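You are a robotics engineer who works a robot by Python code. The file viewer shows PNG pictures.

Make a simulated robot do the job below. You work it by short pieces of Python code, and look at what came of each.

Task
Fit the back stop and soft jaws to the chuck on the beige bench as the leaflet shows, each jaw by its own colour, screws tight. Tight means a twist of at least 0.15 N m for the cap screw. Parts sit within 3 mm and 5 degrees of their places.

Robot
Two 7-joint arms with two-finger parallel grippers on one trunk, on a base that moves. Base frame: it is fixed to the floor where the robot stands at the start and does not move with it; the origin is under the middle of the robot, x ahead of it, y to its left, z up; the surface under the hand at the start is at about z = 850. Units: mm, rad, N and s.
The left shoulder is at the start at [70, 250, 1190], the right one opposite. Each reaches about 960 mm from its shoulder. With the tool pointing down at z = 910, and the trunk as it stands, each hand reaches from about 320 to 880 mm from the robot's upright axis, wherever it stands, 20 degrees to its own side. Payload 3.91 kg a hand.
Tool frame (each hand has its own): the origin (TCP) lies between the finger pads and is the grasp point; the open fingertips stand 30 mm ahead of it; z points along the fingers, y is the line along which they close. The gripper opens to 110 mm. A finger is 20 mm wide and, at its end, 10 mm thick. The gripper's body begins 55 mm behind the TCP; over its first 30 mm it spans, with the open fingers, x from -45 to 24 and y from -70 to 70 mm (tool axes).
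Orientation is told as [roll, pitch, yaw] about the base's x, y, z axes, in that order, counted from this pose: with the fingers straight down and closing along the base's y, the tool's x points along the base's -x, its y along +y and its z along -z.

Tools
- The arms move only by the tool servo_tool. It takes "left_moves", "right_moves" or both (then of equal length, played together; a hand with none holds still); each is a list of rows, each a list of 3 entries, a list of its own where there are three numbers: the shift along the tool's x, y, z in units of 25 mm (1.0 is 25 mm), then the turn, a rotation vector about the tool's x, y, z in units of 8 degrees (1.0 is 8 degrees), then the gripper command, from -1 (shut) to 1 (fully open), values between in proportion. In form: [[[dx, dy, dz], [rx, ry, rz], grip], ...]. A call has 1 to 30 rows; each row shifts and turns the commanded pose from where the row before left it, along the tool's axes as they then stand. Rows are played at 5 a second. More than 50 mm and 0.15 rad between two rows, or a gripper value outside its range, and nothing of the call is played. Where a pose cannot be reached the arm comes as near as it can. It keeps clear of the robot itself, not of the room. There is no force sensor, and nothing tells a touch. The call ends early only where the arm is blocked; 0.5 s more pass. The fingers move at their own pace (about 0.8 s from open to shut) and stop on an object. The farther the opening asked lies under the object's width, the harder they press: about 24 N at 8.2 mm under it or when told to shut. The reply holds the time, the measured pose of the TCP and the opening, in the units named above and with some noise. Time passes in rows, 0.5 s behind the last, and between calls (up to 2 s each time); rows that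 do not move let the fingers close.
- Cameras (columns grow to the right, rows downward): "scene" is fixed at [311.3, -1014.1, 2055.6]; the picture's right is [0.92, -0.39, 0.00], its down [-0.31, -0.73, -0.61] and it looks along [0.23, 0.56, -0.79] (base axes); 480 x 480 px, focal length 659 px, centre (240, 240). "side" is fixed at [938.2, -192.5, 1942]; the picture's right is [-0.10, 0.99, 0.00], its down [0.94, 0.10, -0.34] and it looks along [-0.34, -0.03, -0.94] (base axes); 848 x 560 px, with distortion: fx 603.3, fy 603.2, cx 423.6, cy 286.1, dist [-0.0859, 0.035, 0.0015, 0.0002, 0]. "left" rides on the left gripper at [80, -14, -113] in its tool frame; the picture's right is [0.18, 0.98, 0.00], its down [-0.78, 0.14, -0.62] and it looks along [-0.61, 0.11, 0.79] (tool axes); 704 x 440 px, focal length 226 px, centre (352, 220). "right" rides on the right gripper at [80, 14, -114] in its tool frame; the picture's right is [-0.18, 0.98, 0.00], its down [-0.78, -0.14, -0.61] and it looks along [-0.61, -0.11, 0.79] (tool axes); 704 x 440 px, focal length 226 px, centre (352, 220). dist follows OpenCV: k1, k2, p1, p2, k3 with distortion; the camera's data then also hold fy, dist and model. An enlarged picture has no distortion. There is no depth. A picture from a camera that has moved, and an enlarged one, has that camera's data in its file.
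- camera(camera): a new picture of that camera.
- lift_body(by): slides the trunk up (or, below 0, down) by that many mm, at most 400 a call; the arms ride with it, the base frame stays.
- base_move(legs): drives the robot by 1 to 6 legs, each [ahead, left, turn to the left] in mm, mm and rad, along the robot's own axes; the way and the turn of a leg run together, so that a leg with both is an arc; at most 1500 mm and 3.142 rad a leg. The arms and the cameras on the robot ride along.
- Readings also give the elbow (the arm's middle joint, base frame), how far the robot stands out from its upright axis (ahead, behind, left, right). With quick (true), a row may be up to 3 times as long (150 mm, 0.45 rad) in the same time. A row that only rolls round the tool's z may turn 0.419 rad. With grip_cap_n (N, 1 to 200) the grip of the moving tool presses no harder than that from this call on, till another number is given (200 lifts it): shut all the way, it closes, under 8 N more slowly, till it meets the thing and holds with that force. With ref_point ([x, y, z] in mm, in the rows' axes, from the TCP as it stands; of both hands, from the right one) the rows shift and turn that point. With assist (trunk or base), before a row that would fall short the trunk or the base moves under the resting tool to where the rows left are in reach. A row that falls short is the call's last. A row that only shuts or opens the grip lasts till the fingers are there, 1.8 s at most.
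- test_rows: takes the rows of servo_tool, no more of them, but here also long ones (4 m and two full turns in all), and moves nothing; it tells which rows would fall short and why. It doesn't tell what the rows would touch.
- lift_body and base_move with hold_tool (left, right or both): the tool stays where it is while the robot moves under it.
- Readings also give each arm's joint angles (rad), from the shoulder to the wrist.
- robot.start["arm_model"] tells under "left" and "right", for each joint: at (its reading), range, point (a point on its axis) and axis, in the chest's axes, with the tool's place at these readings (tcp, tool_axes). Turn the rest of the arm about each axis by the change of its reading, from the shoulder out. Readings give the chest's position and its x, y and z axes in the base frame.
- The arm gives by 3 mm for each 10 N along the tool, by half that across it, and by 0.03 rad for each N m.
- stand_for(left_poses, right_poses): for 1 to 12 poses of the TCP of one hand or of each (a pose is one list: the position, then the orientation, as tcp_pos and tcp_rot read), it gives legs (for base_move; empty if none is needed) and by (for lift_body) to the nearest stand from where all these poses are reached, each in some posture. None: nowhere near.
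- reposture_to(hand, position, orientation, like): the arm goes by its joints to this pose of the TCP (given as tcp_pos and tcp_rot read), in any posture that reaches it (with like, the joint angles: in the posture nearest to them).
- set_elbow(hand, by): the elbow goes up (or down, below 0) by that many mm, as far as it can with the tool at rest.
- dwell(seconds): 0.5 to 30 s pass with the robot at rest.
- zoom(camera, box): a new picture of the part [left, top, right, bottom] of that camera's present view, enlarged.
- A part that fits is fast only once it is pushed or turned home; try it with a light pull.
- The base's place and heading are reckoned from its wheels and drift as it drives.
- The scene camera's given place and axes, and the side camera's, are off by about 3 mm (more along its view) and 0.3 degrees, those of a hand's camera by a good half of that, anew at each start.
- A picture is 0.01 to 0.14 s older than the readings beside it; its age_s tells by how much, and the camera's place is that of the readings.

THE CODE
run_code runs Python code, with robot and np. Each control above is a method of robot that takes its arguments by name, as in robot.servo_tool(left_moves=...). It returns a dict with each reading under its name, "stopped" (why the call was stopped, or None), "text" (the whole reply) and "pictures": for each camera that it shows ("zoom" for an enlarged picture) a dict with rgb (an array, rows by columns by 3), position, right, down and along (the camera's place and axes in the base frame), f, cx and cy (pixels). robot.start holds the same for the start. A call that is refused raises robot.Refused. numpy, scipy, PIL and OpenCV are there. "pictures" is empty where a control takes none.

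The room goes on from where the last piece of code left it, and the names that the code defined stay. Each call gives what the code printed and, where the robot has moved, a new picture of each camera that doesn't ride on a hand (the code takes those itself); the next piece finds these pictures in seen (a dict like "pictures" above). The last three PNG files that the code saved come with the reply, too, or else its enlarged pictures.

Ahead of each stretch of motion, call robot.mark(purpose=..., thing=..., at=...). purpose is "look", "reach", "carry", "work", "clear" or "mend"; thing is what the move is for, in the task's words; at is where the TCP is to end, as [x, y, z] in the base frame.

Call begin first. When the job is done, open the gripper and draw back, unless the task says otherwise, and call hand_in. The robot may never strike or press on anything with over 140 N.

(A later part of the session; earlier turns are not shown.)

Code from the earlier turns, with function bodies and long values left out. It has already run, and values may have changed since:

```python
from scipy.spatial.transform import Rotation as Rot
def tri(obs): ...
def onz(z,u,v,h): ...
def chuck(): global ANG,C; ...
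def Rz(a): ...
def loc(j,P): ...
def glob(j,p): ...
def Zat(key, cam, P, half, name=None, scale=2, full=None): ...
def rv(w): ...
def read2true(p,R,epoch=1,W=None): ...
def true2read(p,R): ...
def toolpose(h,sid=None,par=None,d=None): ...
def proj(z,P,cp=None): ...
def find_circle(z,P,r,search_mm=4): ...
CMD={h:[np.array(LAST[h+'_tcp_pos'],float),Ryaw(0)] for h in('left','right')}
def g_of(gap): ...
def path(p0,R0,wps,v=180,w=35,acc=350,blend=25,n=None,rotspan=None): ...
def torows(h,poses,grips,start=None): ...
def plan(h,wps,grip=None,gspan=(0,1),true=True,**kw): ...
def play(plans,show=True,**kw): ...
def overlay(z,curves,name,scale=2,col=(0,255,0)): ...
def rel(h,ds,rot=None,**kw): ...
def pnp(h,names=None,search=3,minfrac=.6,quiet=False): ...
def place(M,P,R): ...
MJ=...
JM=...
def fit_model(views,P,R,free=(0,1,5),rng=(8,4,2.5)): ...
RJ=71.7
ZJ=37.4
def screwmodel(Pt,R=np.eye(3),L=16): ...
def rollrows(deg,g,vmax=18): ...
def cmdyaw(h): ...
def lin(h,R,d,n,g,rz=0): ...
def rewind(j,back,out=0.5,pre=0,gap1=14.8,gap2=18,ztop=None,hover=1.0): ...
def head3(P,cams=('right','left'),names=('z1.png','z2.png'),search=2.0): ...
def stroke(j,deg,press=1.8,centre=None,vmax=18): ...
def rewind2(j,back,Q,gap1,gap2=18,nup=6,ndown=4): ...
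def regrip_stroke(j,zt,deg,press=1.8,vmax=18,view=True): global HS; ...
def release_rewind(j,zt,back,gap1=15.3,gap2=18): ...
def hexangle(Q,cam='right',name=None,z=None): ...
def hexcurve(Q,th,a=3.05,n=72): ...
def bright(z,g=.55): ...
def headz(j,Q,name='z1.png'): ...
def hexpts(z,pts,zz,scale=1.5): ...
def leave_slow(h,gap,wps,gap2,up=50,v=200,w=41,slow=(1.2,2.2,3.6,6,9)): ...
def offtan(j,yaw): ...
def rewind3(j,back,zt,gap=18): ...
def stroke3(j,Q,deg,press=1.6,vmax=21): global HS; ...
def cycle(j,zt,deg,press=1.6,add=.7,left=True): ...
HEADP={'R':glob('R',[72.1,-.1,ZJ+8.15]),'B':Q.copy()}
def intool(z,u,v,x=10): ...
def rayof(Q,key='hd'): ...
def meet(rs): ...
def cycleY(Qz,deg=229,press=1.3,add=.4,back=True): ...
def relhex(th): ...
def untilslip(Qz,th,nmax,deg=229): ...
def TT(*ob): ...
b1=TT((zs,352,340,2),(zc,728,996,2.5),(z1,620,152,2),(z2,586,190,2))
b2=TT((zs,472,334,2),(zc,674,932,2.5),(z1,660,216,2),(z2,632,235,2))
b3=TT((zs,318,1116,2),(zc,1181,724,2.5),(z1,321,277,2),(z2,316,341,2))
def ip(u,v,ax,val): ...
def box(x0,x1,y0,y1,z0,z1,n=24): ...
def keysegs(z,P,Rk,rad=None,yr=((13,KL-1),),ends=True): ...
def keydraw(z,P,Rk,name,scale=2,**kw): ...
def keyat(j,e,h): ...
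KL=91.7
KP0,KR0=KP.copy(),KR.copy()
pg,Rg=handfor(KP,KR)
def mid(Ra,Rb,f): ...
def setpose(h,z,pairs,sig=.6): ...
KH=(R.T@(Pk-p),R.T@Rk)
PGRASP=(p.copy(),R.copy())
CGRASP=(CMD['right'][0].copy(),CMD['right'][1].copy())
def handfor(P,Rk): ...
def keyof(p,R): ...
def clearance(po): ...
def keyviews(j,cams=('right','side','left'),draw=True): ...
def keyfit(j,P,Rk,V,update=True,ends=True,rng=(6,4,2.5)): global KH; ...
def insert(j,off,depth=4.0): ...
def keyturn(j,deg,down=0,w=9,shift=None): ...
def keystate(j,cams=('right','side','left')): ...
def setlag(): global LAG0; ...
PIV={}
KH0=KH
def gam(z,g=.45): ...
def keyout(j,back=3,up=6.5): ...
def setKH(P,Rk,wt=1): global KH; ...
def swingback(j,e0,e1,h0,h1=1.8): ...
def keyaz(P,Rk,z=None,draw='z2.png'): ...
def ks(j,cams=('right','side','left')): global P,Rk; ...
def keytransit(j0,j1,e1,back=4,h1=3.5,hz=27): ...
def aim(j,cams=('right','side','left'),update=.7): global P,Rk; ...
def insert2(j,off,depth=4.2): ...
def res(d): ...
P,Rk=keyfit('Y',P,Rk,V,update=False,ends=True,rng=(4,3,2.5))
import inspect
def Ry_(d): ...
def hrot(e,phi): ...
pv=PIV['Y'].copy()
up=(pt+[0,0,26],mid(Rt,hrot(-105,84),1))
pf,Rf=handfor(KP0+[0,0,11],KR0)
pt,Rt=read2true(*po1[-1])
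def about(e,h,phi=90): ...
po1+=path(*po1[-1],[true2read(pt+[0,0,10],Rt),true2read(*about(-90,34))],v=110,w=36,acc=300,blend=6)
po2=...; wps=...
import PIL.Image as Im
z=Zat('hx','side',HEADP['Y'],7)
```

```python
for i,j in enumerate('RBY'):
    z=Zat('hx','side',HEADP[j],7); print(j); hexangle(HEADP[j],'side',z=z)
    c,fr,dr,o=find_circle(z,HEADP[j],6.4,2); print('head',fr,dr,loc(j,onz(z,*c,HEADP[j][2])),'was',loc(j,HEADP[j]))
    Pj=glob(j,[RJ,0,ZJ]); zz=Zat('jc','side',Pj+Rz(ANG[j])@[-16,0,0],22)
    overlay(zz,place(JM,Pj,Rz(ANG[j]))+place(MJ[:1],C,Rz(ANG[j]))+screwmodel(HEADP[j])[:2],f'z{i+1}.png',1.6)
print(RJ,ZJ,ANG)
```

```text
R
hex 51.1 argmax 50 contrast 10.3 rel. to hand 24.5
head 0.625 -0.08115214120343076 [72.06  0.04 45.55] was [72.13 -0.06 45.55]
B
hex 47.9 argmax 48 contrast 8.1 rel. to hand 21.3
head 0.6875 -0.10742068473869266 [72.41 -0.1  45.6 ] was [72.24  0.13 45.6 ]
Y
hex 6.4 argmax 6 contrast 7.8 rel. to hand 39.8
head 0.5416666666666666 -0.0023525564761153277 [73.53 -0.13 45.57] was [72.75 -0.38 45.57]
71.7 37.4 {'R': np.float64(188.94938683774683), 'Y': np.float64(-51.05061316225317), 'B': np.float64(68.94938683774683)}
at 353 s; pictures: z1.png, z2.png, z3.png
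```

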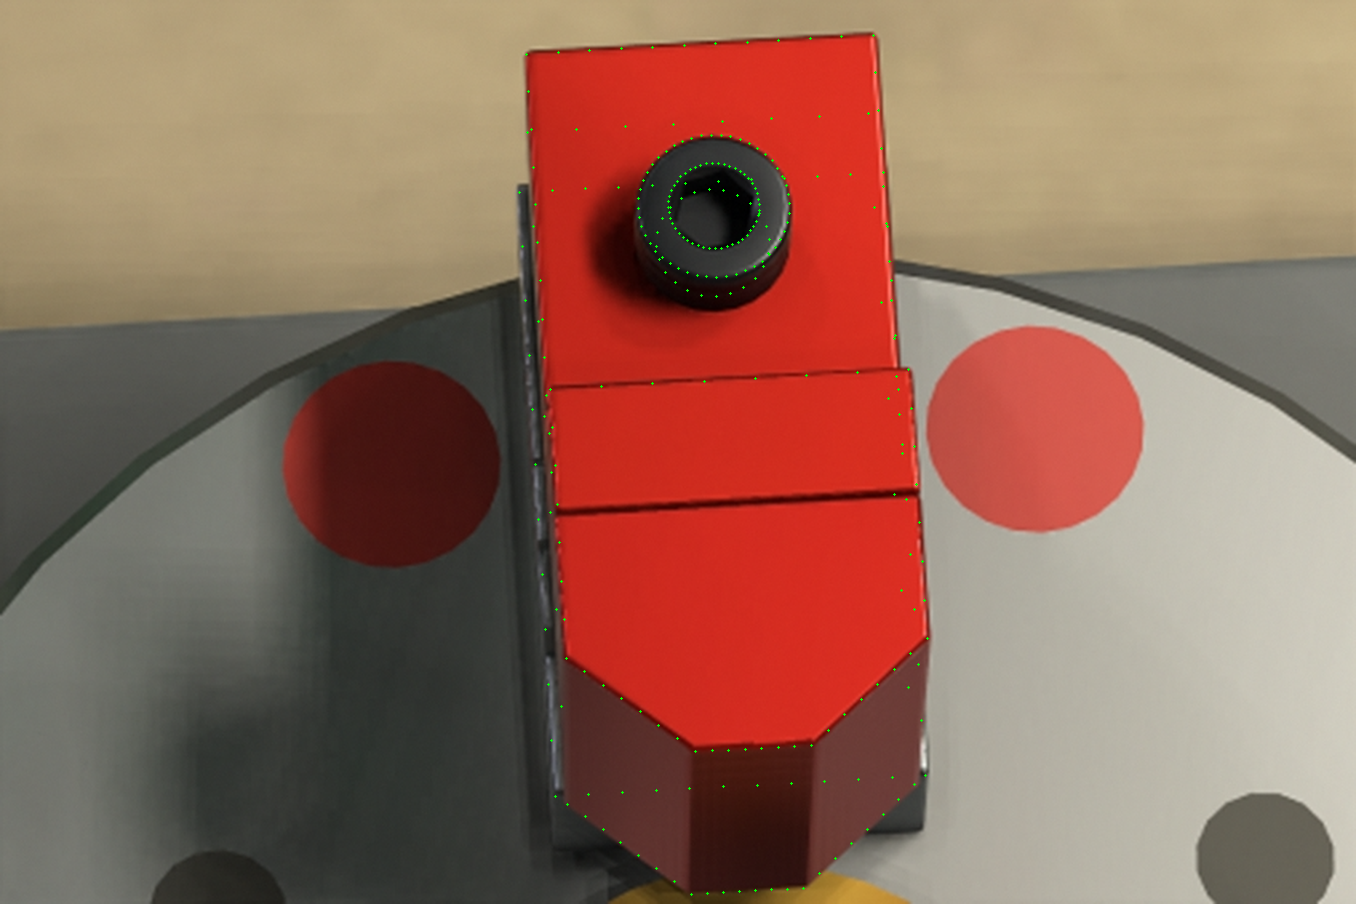

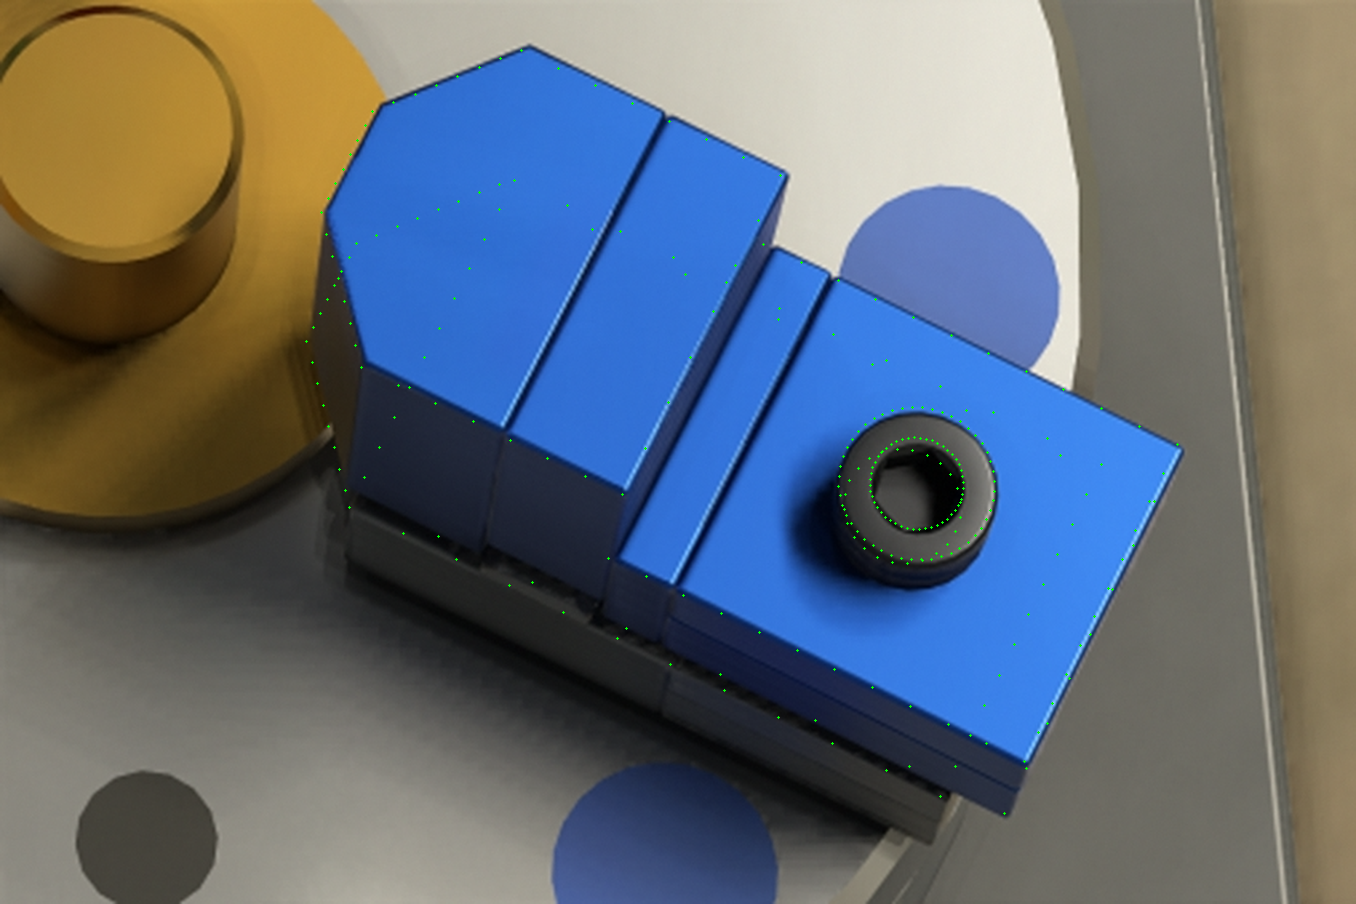

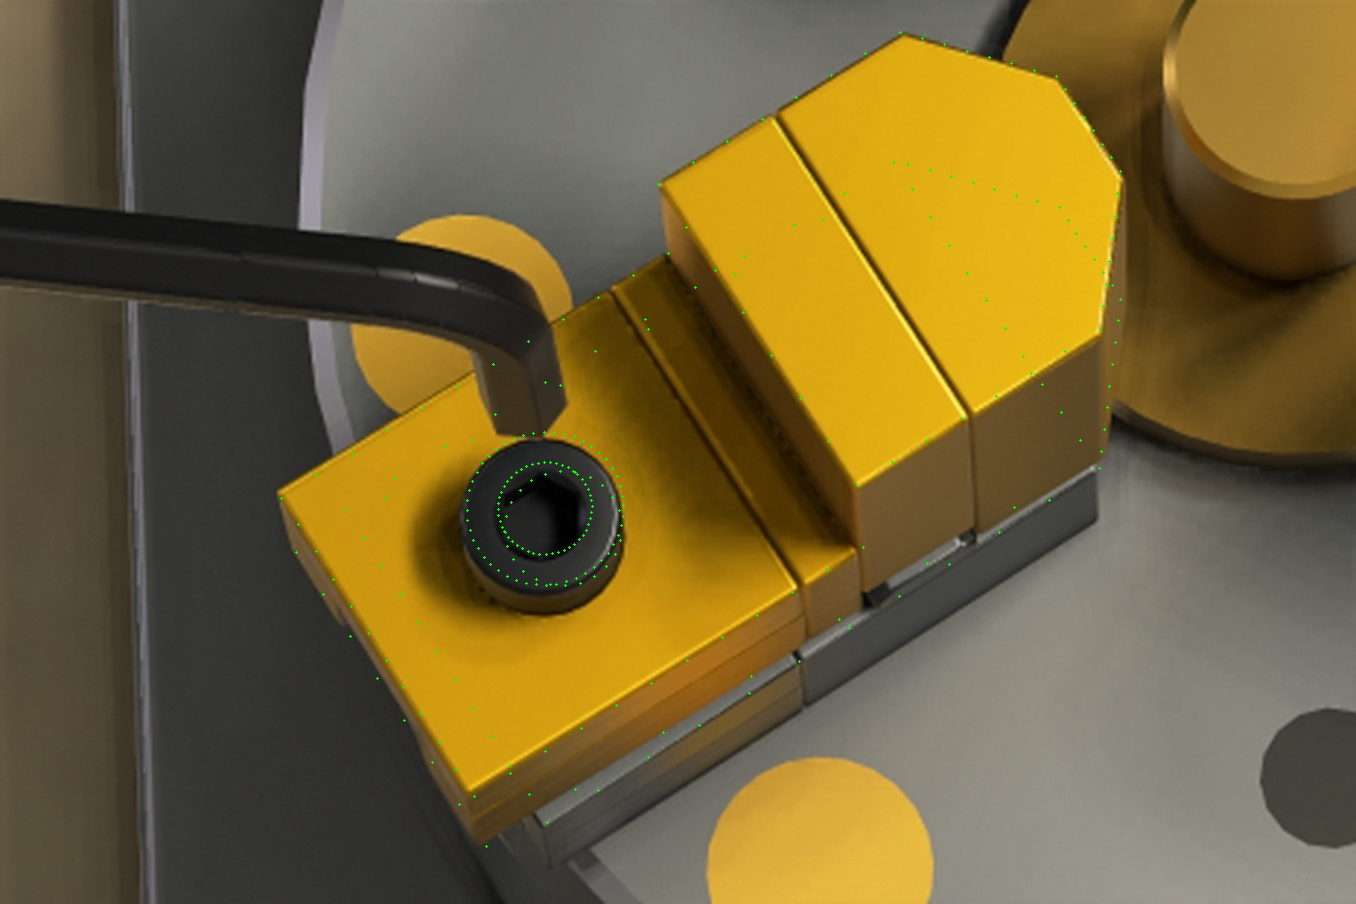

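```python
pnp('right',minfrac=.5)
ob=[]; 
for i,(c,hf) in enumerate((('right',22),('scene',7),('side',7))):
    z=Zat('yy'+c,c,HEADP['Y']+[0,0,-3],hf)
    cc,fr,dr,o=find_circle(z,HEADP['Y']+Rz(ANG['Y'])@[.7,.2,0],6.4,1.5); print(c,fr,dr,loc('Y',onz(z,*cc,HEADP['Y'][2])))
    ob.append((z,*cc))
    Pj=glob('Y',[RJ,0,ZJ])
    overlay(bright(z),place(JM,Pj,Rz(ANG['Y']))+screwmodel(glob('Y',[73.5,-.13,45.57])),f'z{i+1}.png',1.8)
print(loc('Y',tri(ob)))
```

```text
pnp right ['rA', 'yA', 'd1', 'd3'] rms 0.28 true [ 694.13 -313.02 1058.64] [ 60.03  -1.44 -93.46] true-cmd [-0.94  0.02  2.53] [-2.93  1.35 -2.7 ]
right 0.6041666666666666 -0.03939338359892586 [73.35 -0.14 45.57]
scene 0.20833333333333334 0.033069788030378626 [75.37 -1.32 45.57]
side 0.5 -0.00028388591353397194 [73.54 -0.11 45.57]
[74.15 -0.06 44.24]
at 353 s; pictures: z1.png, z2.png, z3.png
```

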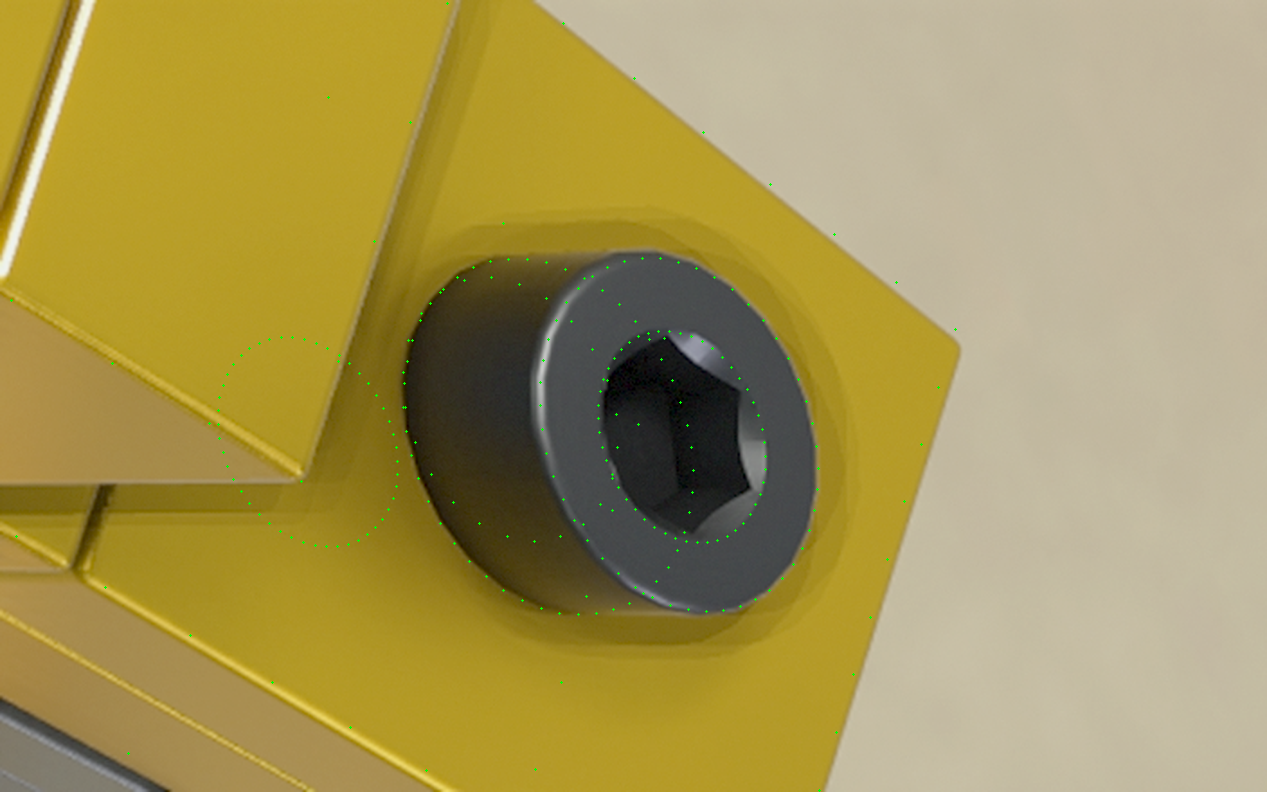

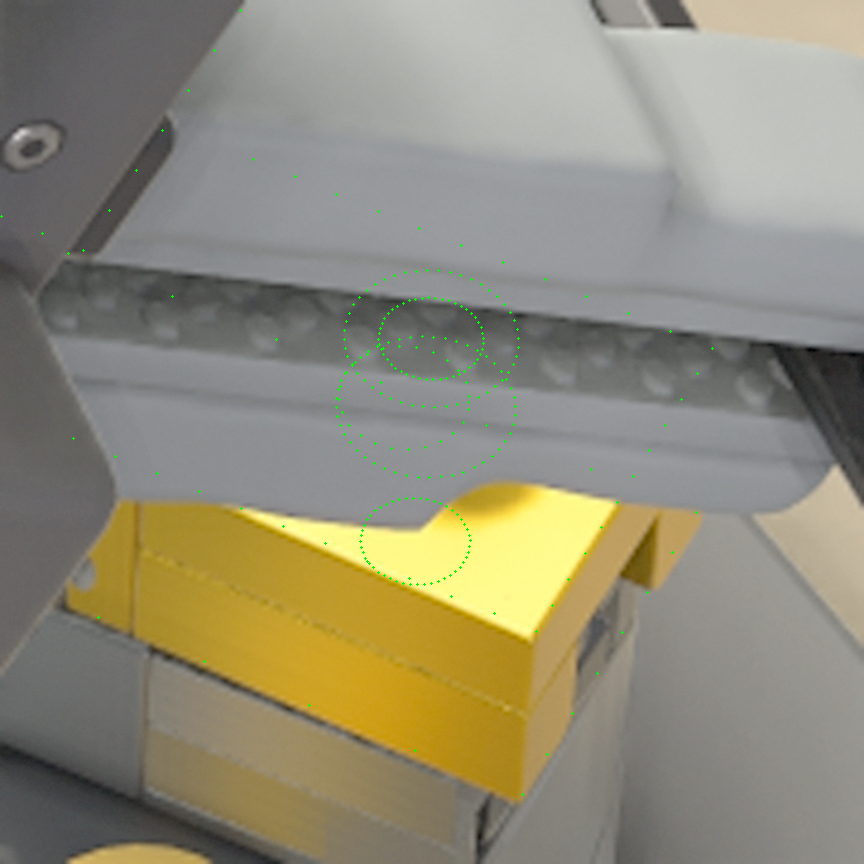

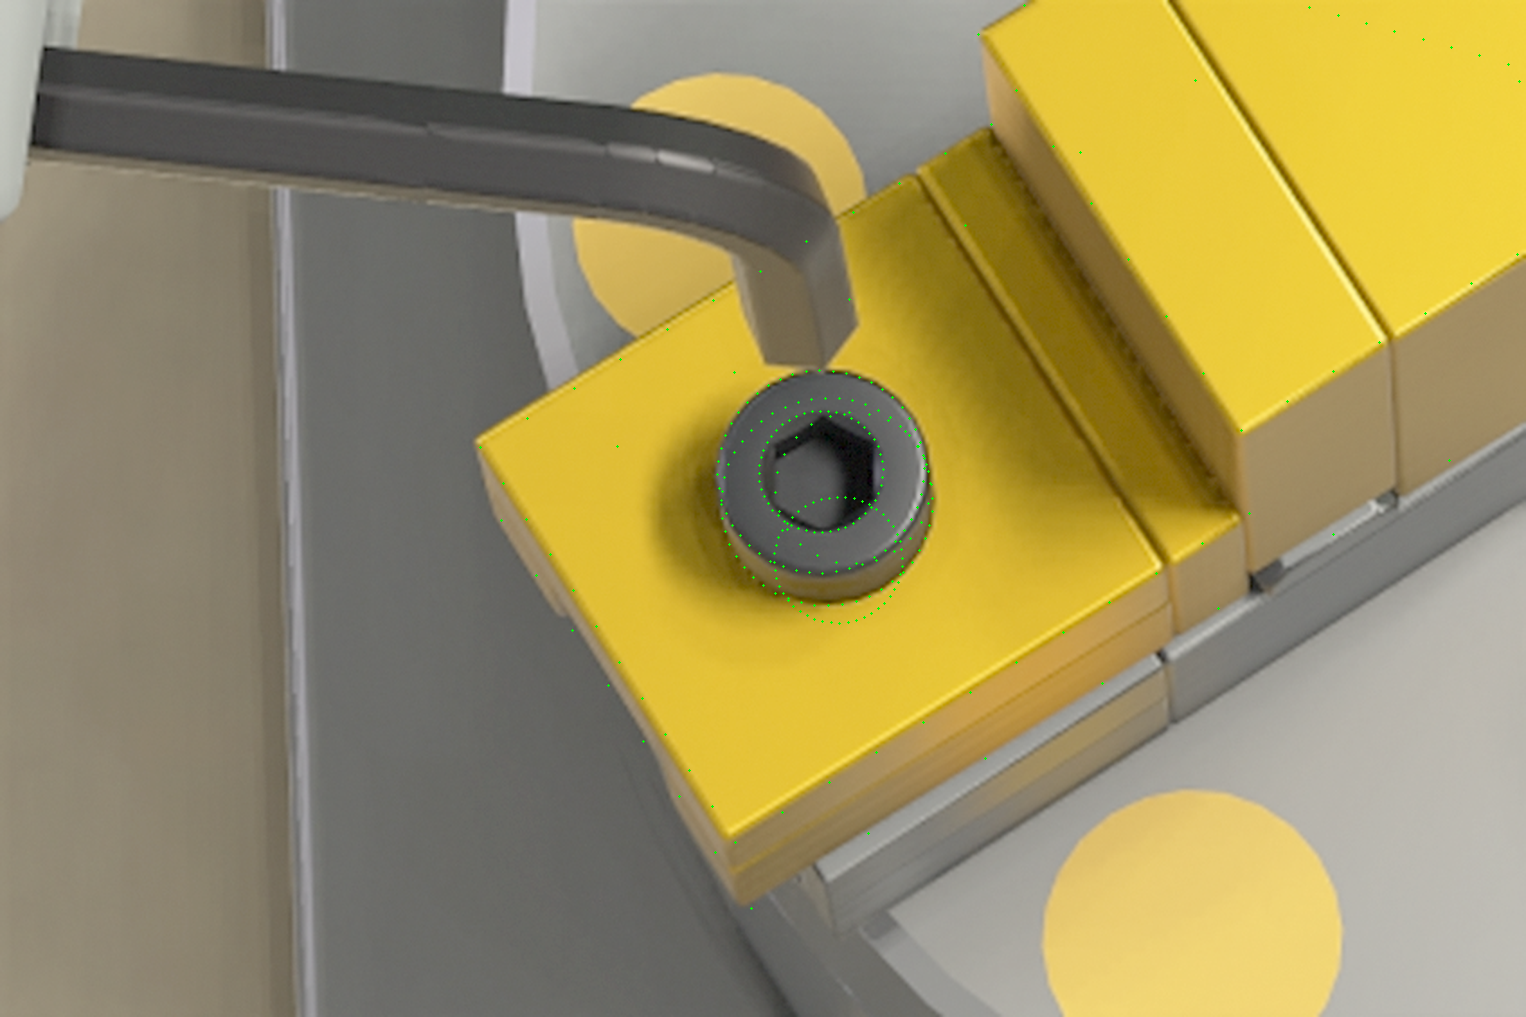

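```python
wps=[(np.array([745,-350,1062.]),hrot(-45,68)),(np.array([775,-410,1020.]),hrot(20,30)),(pf+[-4,4,45],hrot(84,5)),(pf,Rf)]
pl=plan('right',wps,v=200,w=41,acc=450,blend=25); print(len(pl[0]))
r=play({'right':pl})
p,R=toolpose('right'); P,Rk=keyof(p,R); print(P-KP0,np.degrees(Rot.from_matrix(Rk@KR0.T).as_rotvec()))
zr=Zat('kr','right',KP0+KR0@[10,40,0],75); zs=Zat('ks','side',KP0+KR0@[12,45,0],26); zc=Zat('kc','scene',KP0+KR0@[12,45,0],26)
keydraw(zr,P,Rk,'z1.png'); keydraw(zs,P,Rk,'z2.png'); keydraw(zc,P,Rk,'z3.png')
```

```text
28
t359.9 sid107 right [ 808.4 -479.2  899.8] [-30.08  -3.32  99.87] err [-1.4  -0.11  0.54] [ 0.6  -1.68 -7.25] gap 5.4 q [ 1.17  0.71 -1.32  1.66  0.93 -1.15 -0.75]
[-1.72 -0.24 11.54] [ 0.03 -0.1  -0.42]
at 360 s; pictures: scene, side, z1.png, z2.png, z3.png
```

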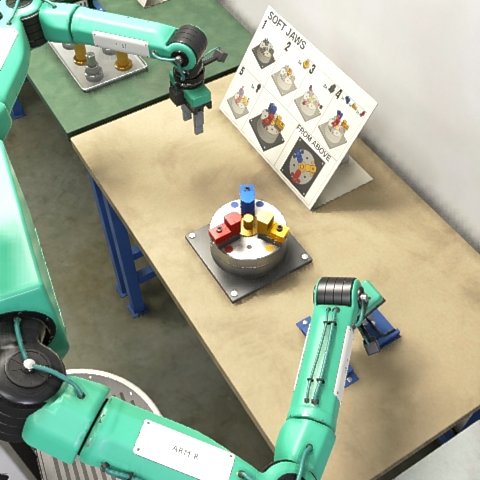

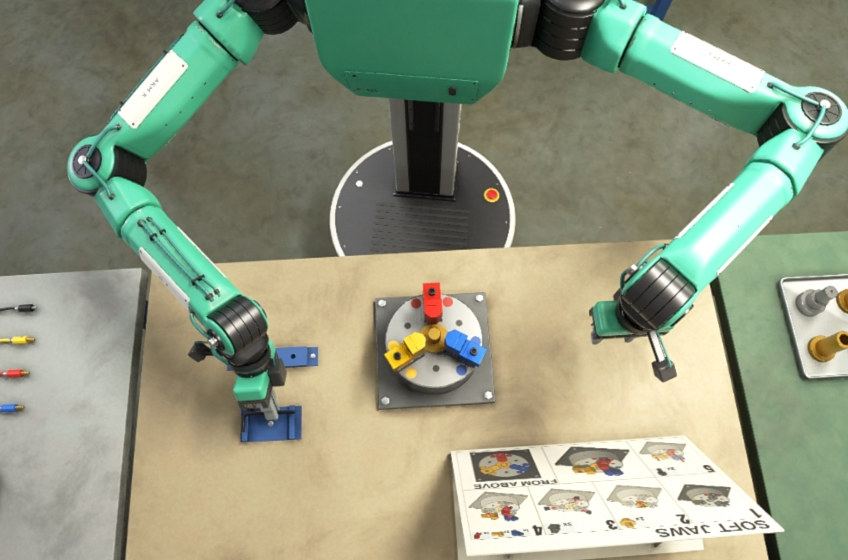

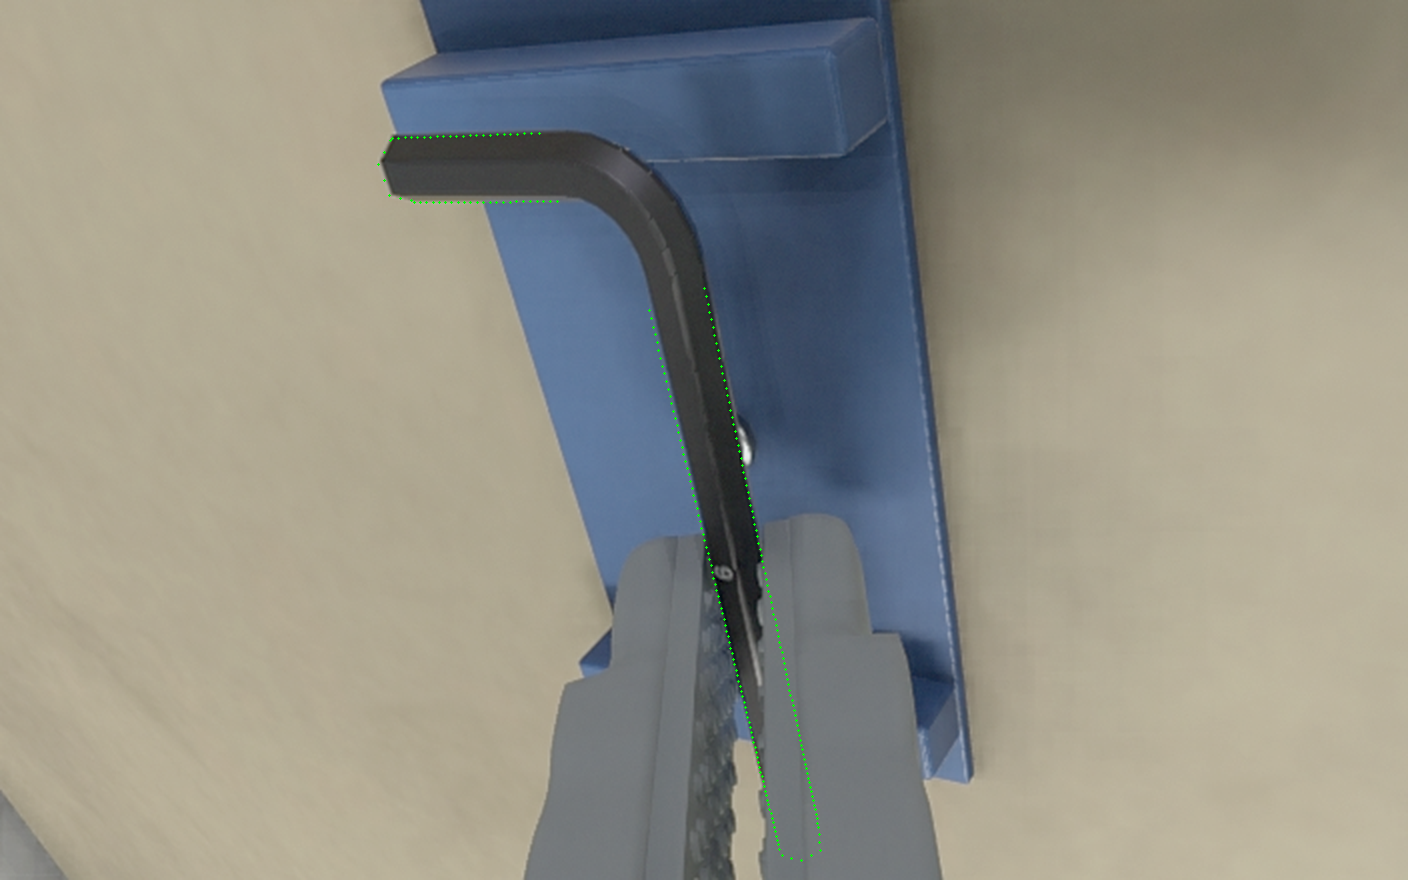

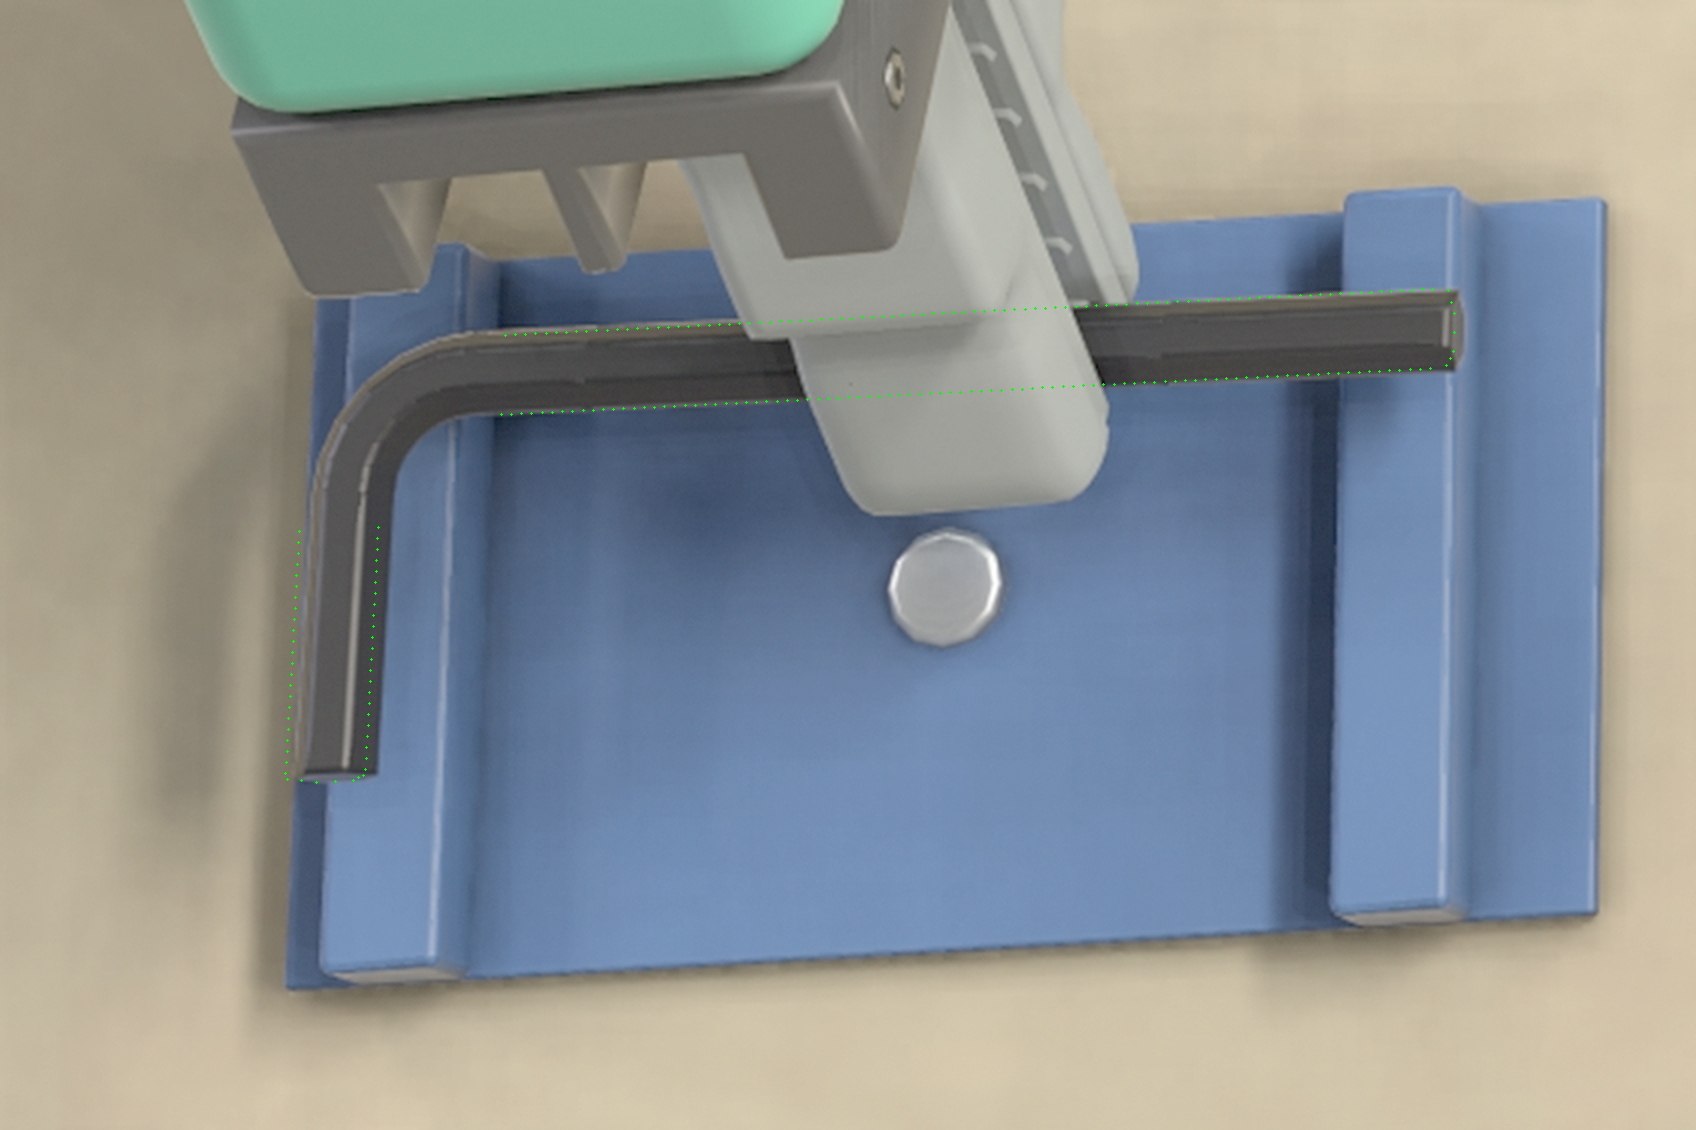

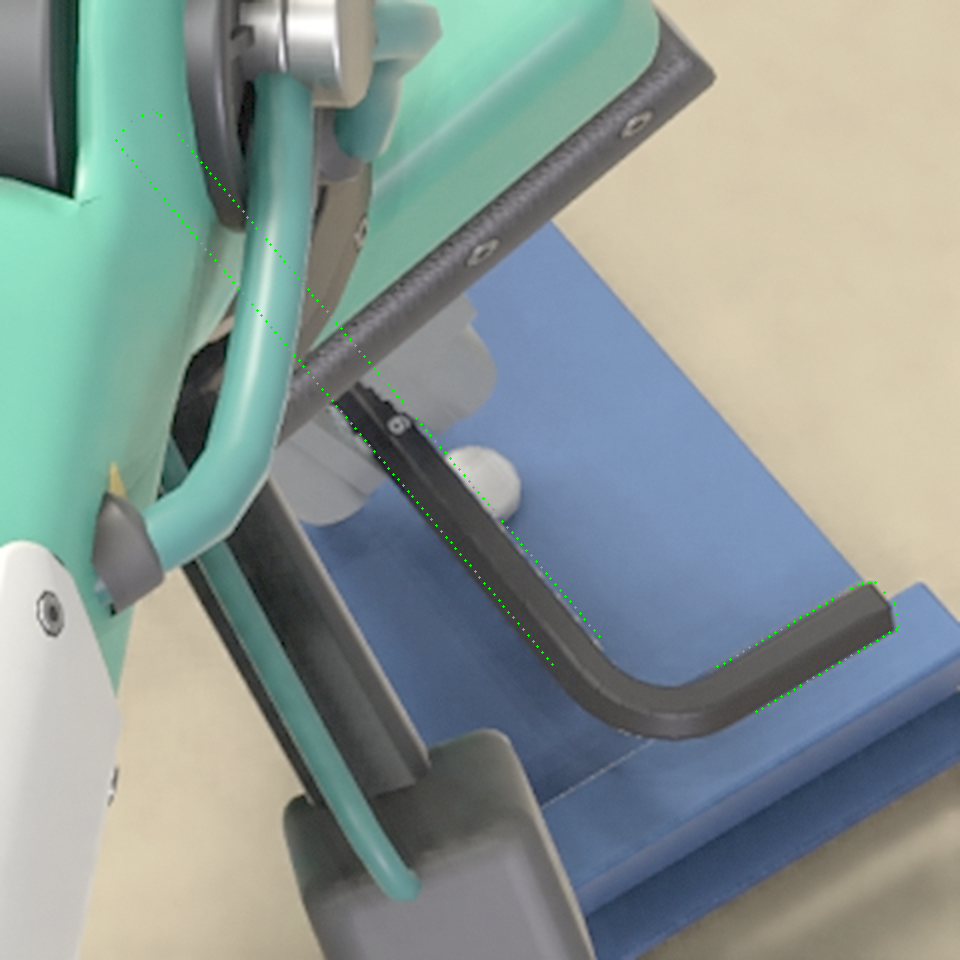

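```python
setpose('right',zr,[(b1,(832,50)),(b2,(843,156)),(b3,(383,84))]) if False else None
print([proj(zr,b)*2 for b in (b1,b2,b3)])
vs=[(zr,keysegs(zr,P,Rk,yr=((13,36),))),(zs,keysegs(zs,P,Rk,yr=((13,32),(66,KL-1)))),(zc,keysegs(zc,P,Rk,yr=((13,40),)))]
Pf,Rkf=fit_model(vs,P,Rk,free=(0,1,2,3,4,5),rng=(10,6,4,2.5))
print(Pf-KP0,np.degrees(Rot.from_matrix(Rkf@KR0.T).as_rotvec()))
vs=vs[1:]
Pf2,Rkf2=fit_model(vs,P,Rk,free=(0,1,2,3,4,5),rng=(10,6,4,2.5))
print(Pf2-KP0,np.degrees(Rot.from_matrix(Rkf2@KR0.T).as_rotvec()))
print('grasp cmd',CGRASP,'true',PGRASP,'now cmd',CMD['right'])
```

```text
[array([835.37,  56.64]), array([846.95, 162.08]), array([386.72,  89.59])]
fit [-0.59  0.19  0.15] [-0.89  0.86 -0.38] n 353 med 0.75
[-2.33 -0.14 11.69] [-0.98  0.62 -0.8 ]
fit [-0.71  0.79 -1.14] [ 0.91  0.84 -0.58] n 293 med 0.25
[-2.54  0.44 10.41] [ 0.81  0.87 -1.  ]
grasp cmd (array([ 811.9 , -477.48,  887.25]), array([[ 0.16, -0.85,  0.5 ],
       [-0.99, -0.13,  0.08],
       [-0.01, -0.5 , -0.86]])) true (array([ 809.58, -479.45,  888.59]), array([[ 0.16, -0.86,  0.49],
       [-0.99, -0.13,  0.08],
       [-0.  , -0.5 , -0.87]])) now cmd [array([ 809.8 , -479.09,  899.26]), array([[ 0.18, -0.86,  0.48],
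       [-0.98, -0.13,  0.14],
       [-0.06, -0.5 , -0.86]])]
at 360 s; pictures: none, as the robot has not moved
```

```python
pl=rel('right',[[2.2,-.2,-6],[2.2,-.2,-11.0]],rot=np.radians([0,-.4,.85]),v=20,blend=1.5)
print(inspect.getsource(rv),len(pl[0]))
print(np.degrees(Rot.from_matrix(pl[0][-1][1]@CMD['right'][1].T).as_rotvec()))
```

```text
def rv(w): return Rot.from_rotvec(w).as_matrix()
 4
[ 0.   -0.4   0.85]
at 360 s; pictures: none, as the robot has not moved
```

```python
r=play({'right':pl})
p,R=toolpose('right'); P,Rk=keyof(p,R)
zr=Zat('kr','right',KP0+KR0@[10,40,0],75); zs=Zat('ks','side',KP0+KR0@[12,45,0],26); zc=Zat('kc','scene',KP0+KR0@[12,45,0],26)
vs=[(zs,keysegs(zs,P,Rk,yr=((13,32),(66,KL-1)))),(zc,keysegs(zc,P,Rk,yr=((13,40),)))]
Pf2,Rkf2=fit_model(vs,P,Rk,free=(0,1,2,3,4,5),rng=(10,6,4,2.5))
print(Pf2-KP0,np.degrees(Rot.from_matrix(Rkf2@KR0.T).as_rotvec()))
keydraw(zr,KP0,KR0,'z1.png'); keydraw(zs,KP0,KR0,'z2.png',scale=1.6); keydraw(zc,KP0,KR0,'z3.png')
```

```text
t361.0 sid108 right [ 811.4 -479.4  889.3] [-30.31  -3.21 101.01] err [-0.6  -0.11  1.04] [-0.61  1.   -2.31] gap 5.4 q [ 1.16  0.71 -1.33  1.64  0.93 -1.12 -0.78]
fit [-1.33  0.32 -0.95] [-0.18 -0.81 -0.39] n 271 med 0.38
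[0.97 0.02 0.23] [-0.08 -1.17  0.32]
at 361 s; pictures: scene, side, z1.png, z2.png, z3.png
```

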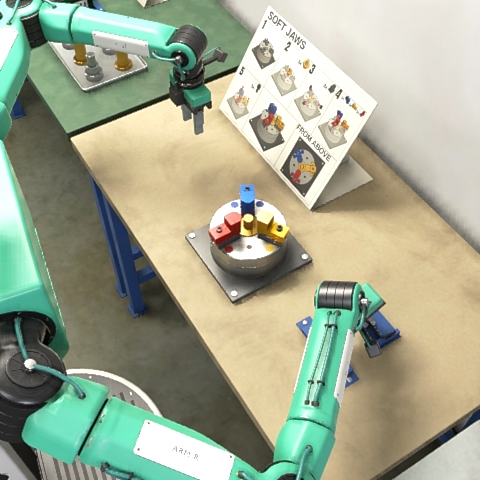

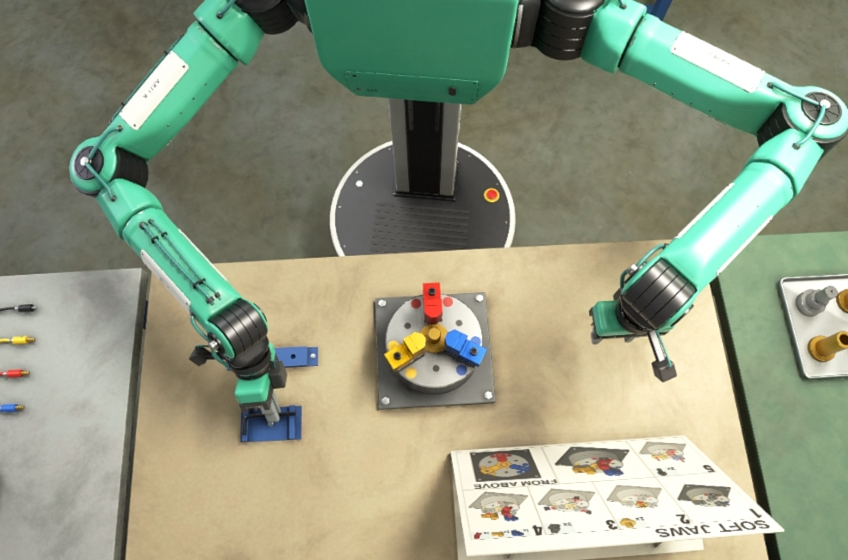

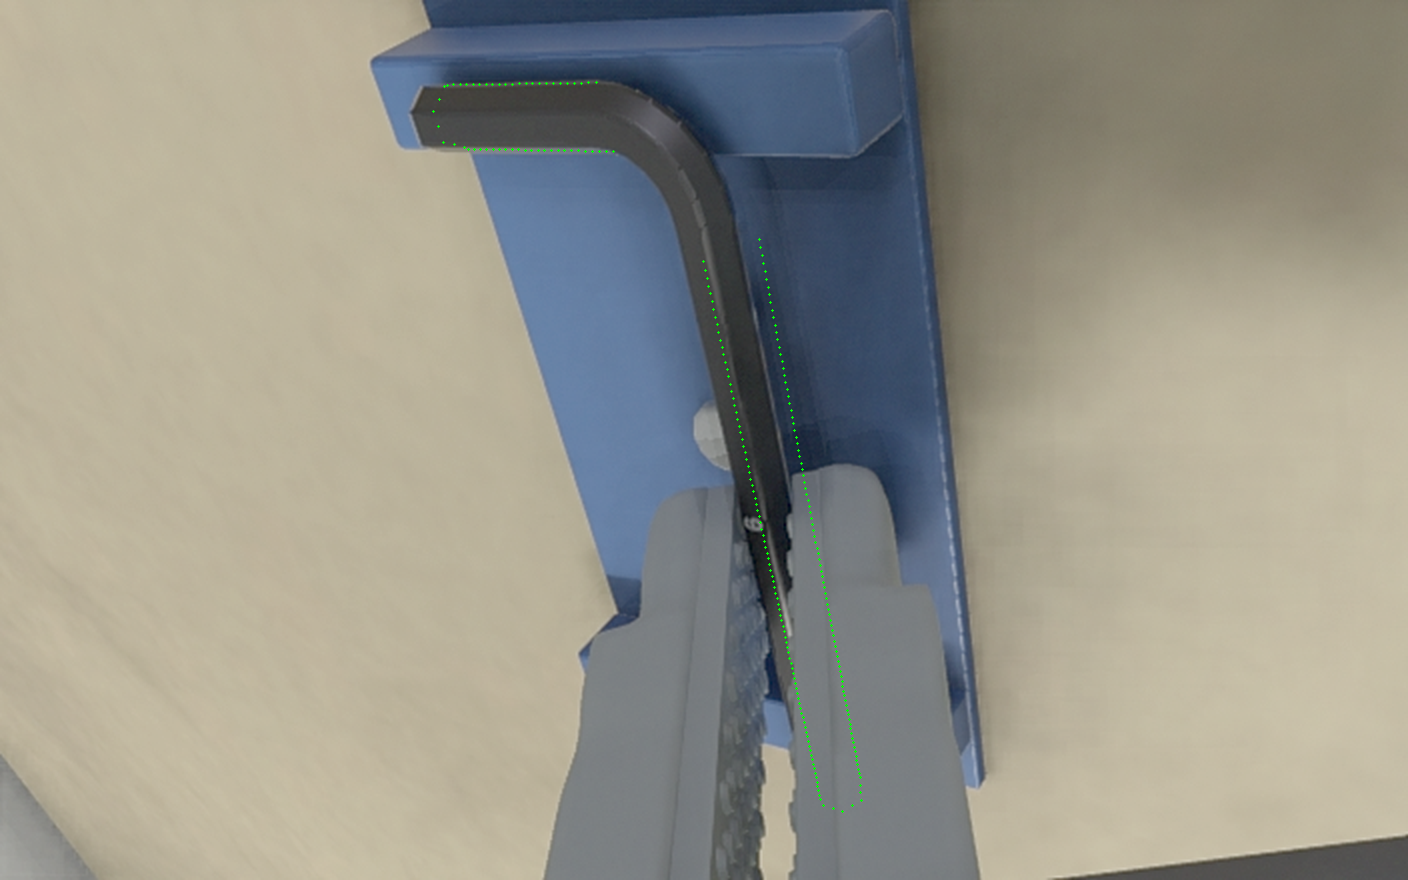

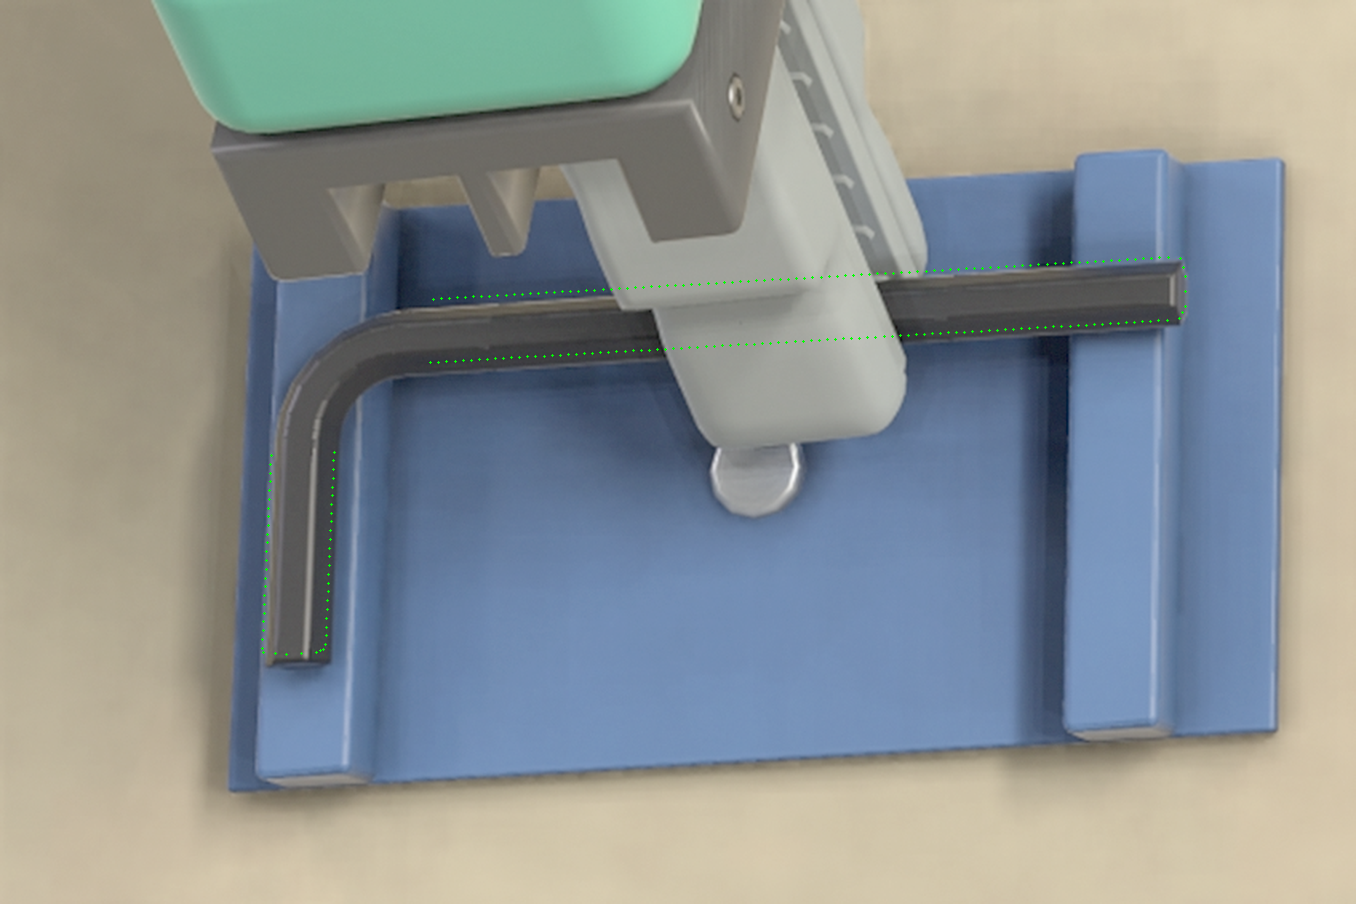

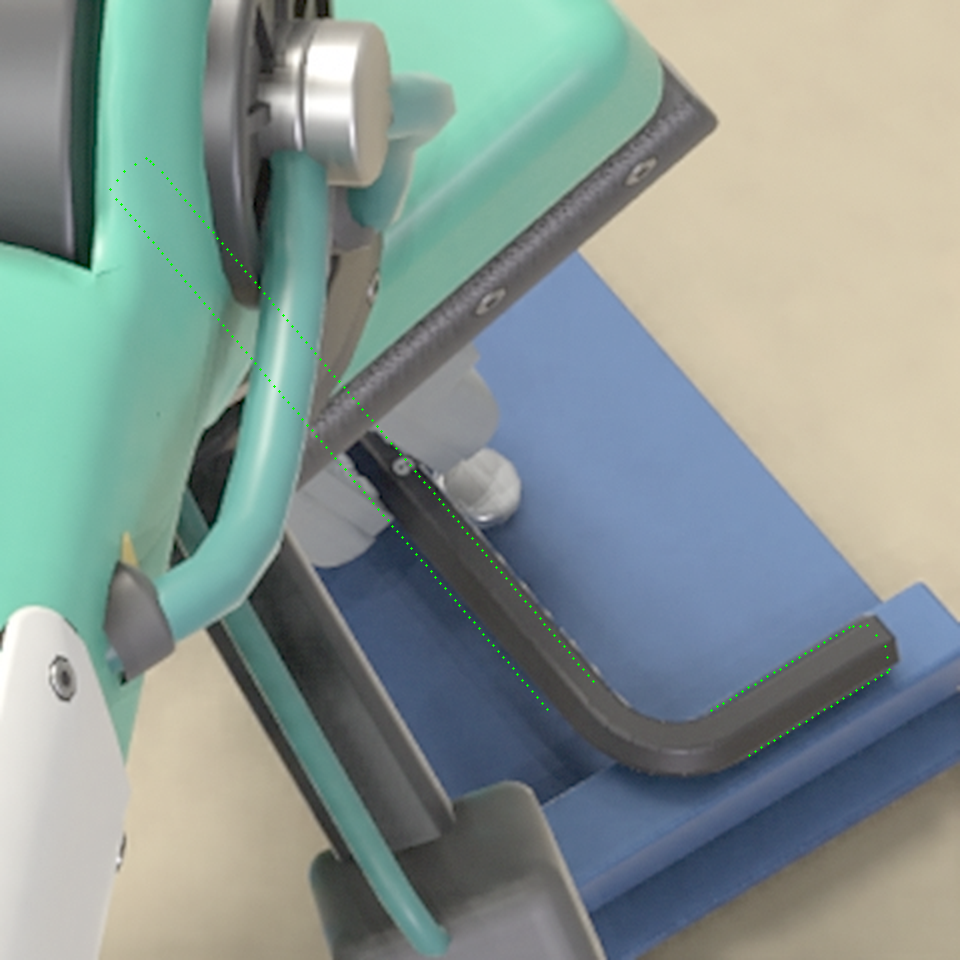

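```python
pc,Rc=CMD['right']; tz=Rc[:,2]; g1=g_of(11.5)
end=pc-tz*130+[0,0,25]
robot.mark(purpose='clear',thing='hex key',at=[float(round(v)) for v in end])
po=[(pc,Rc),(pc-tz*.4,Rc),(pc-tz*2.5,Rc),(pc-tz*7,Rc),(pc-tz*15,Rc)]; g=[g1]*5
for d,u in ((28,0),(47,3),(72,10),(97,17),(116,22),(127,24.5),(130,25)): po.append((pc-tz*d+[0,0,u],Rc))
g+=[g1]+list(np.linspace(g1,1,6)[1:])+[1]
r=play({'right':(po,g)})
zs=Zat('ks','side',KP0+KR0@[12,45,0],26); zc=Zat('kc','scene',KP0+KR0@[12,45,0],30)
keydraw(zs,KP0,KR0,'z1.png',scale=1.4); keydraw(zc,KP0,KR0,'z2.png')
```

```text
t364.3 sid109 right [ 748.1 -496.9 1026.8] [-30.37  -2.98 101.13] err [-0.64  1.3   1.56] [-4.34 -0.75 -0.37] gap 110.1 q [ 1.31  0.86 -1.23  1.92  1.09 -1.35 -0.72]
at 364 s; pictures: scene, side, z1.png, z2.png
```

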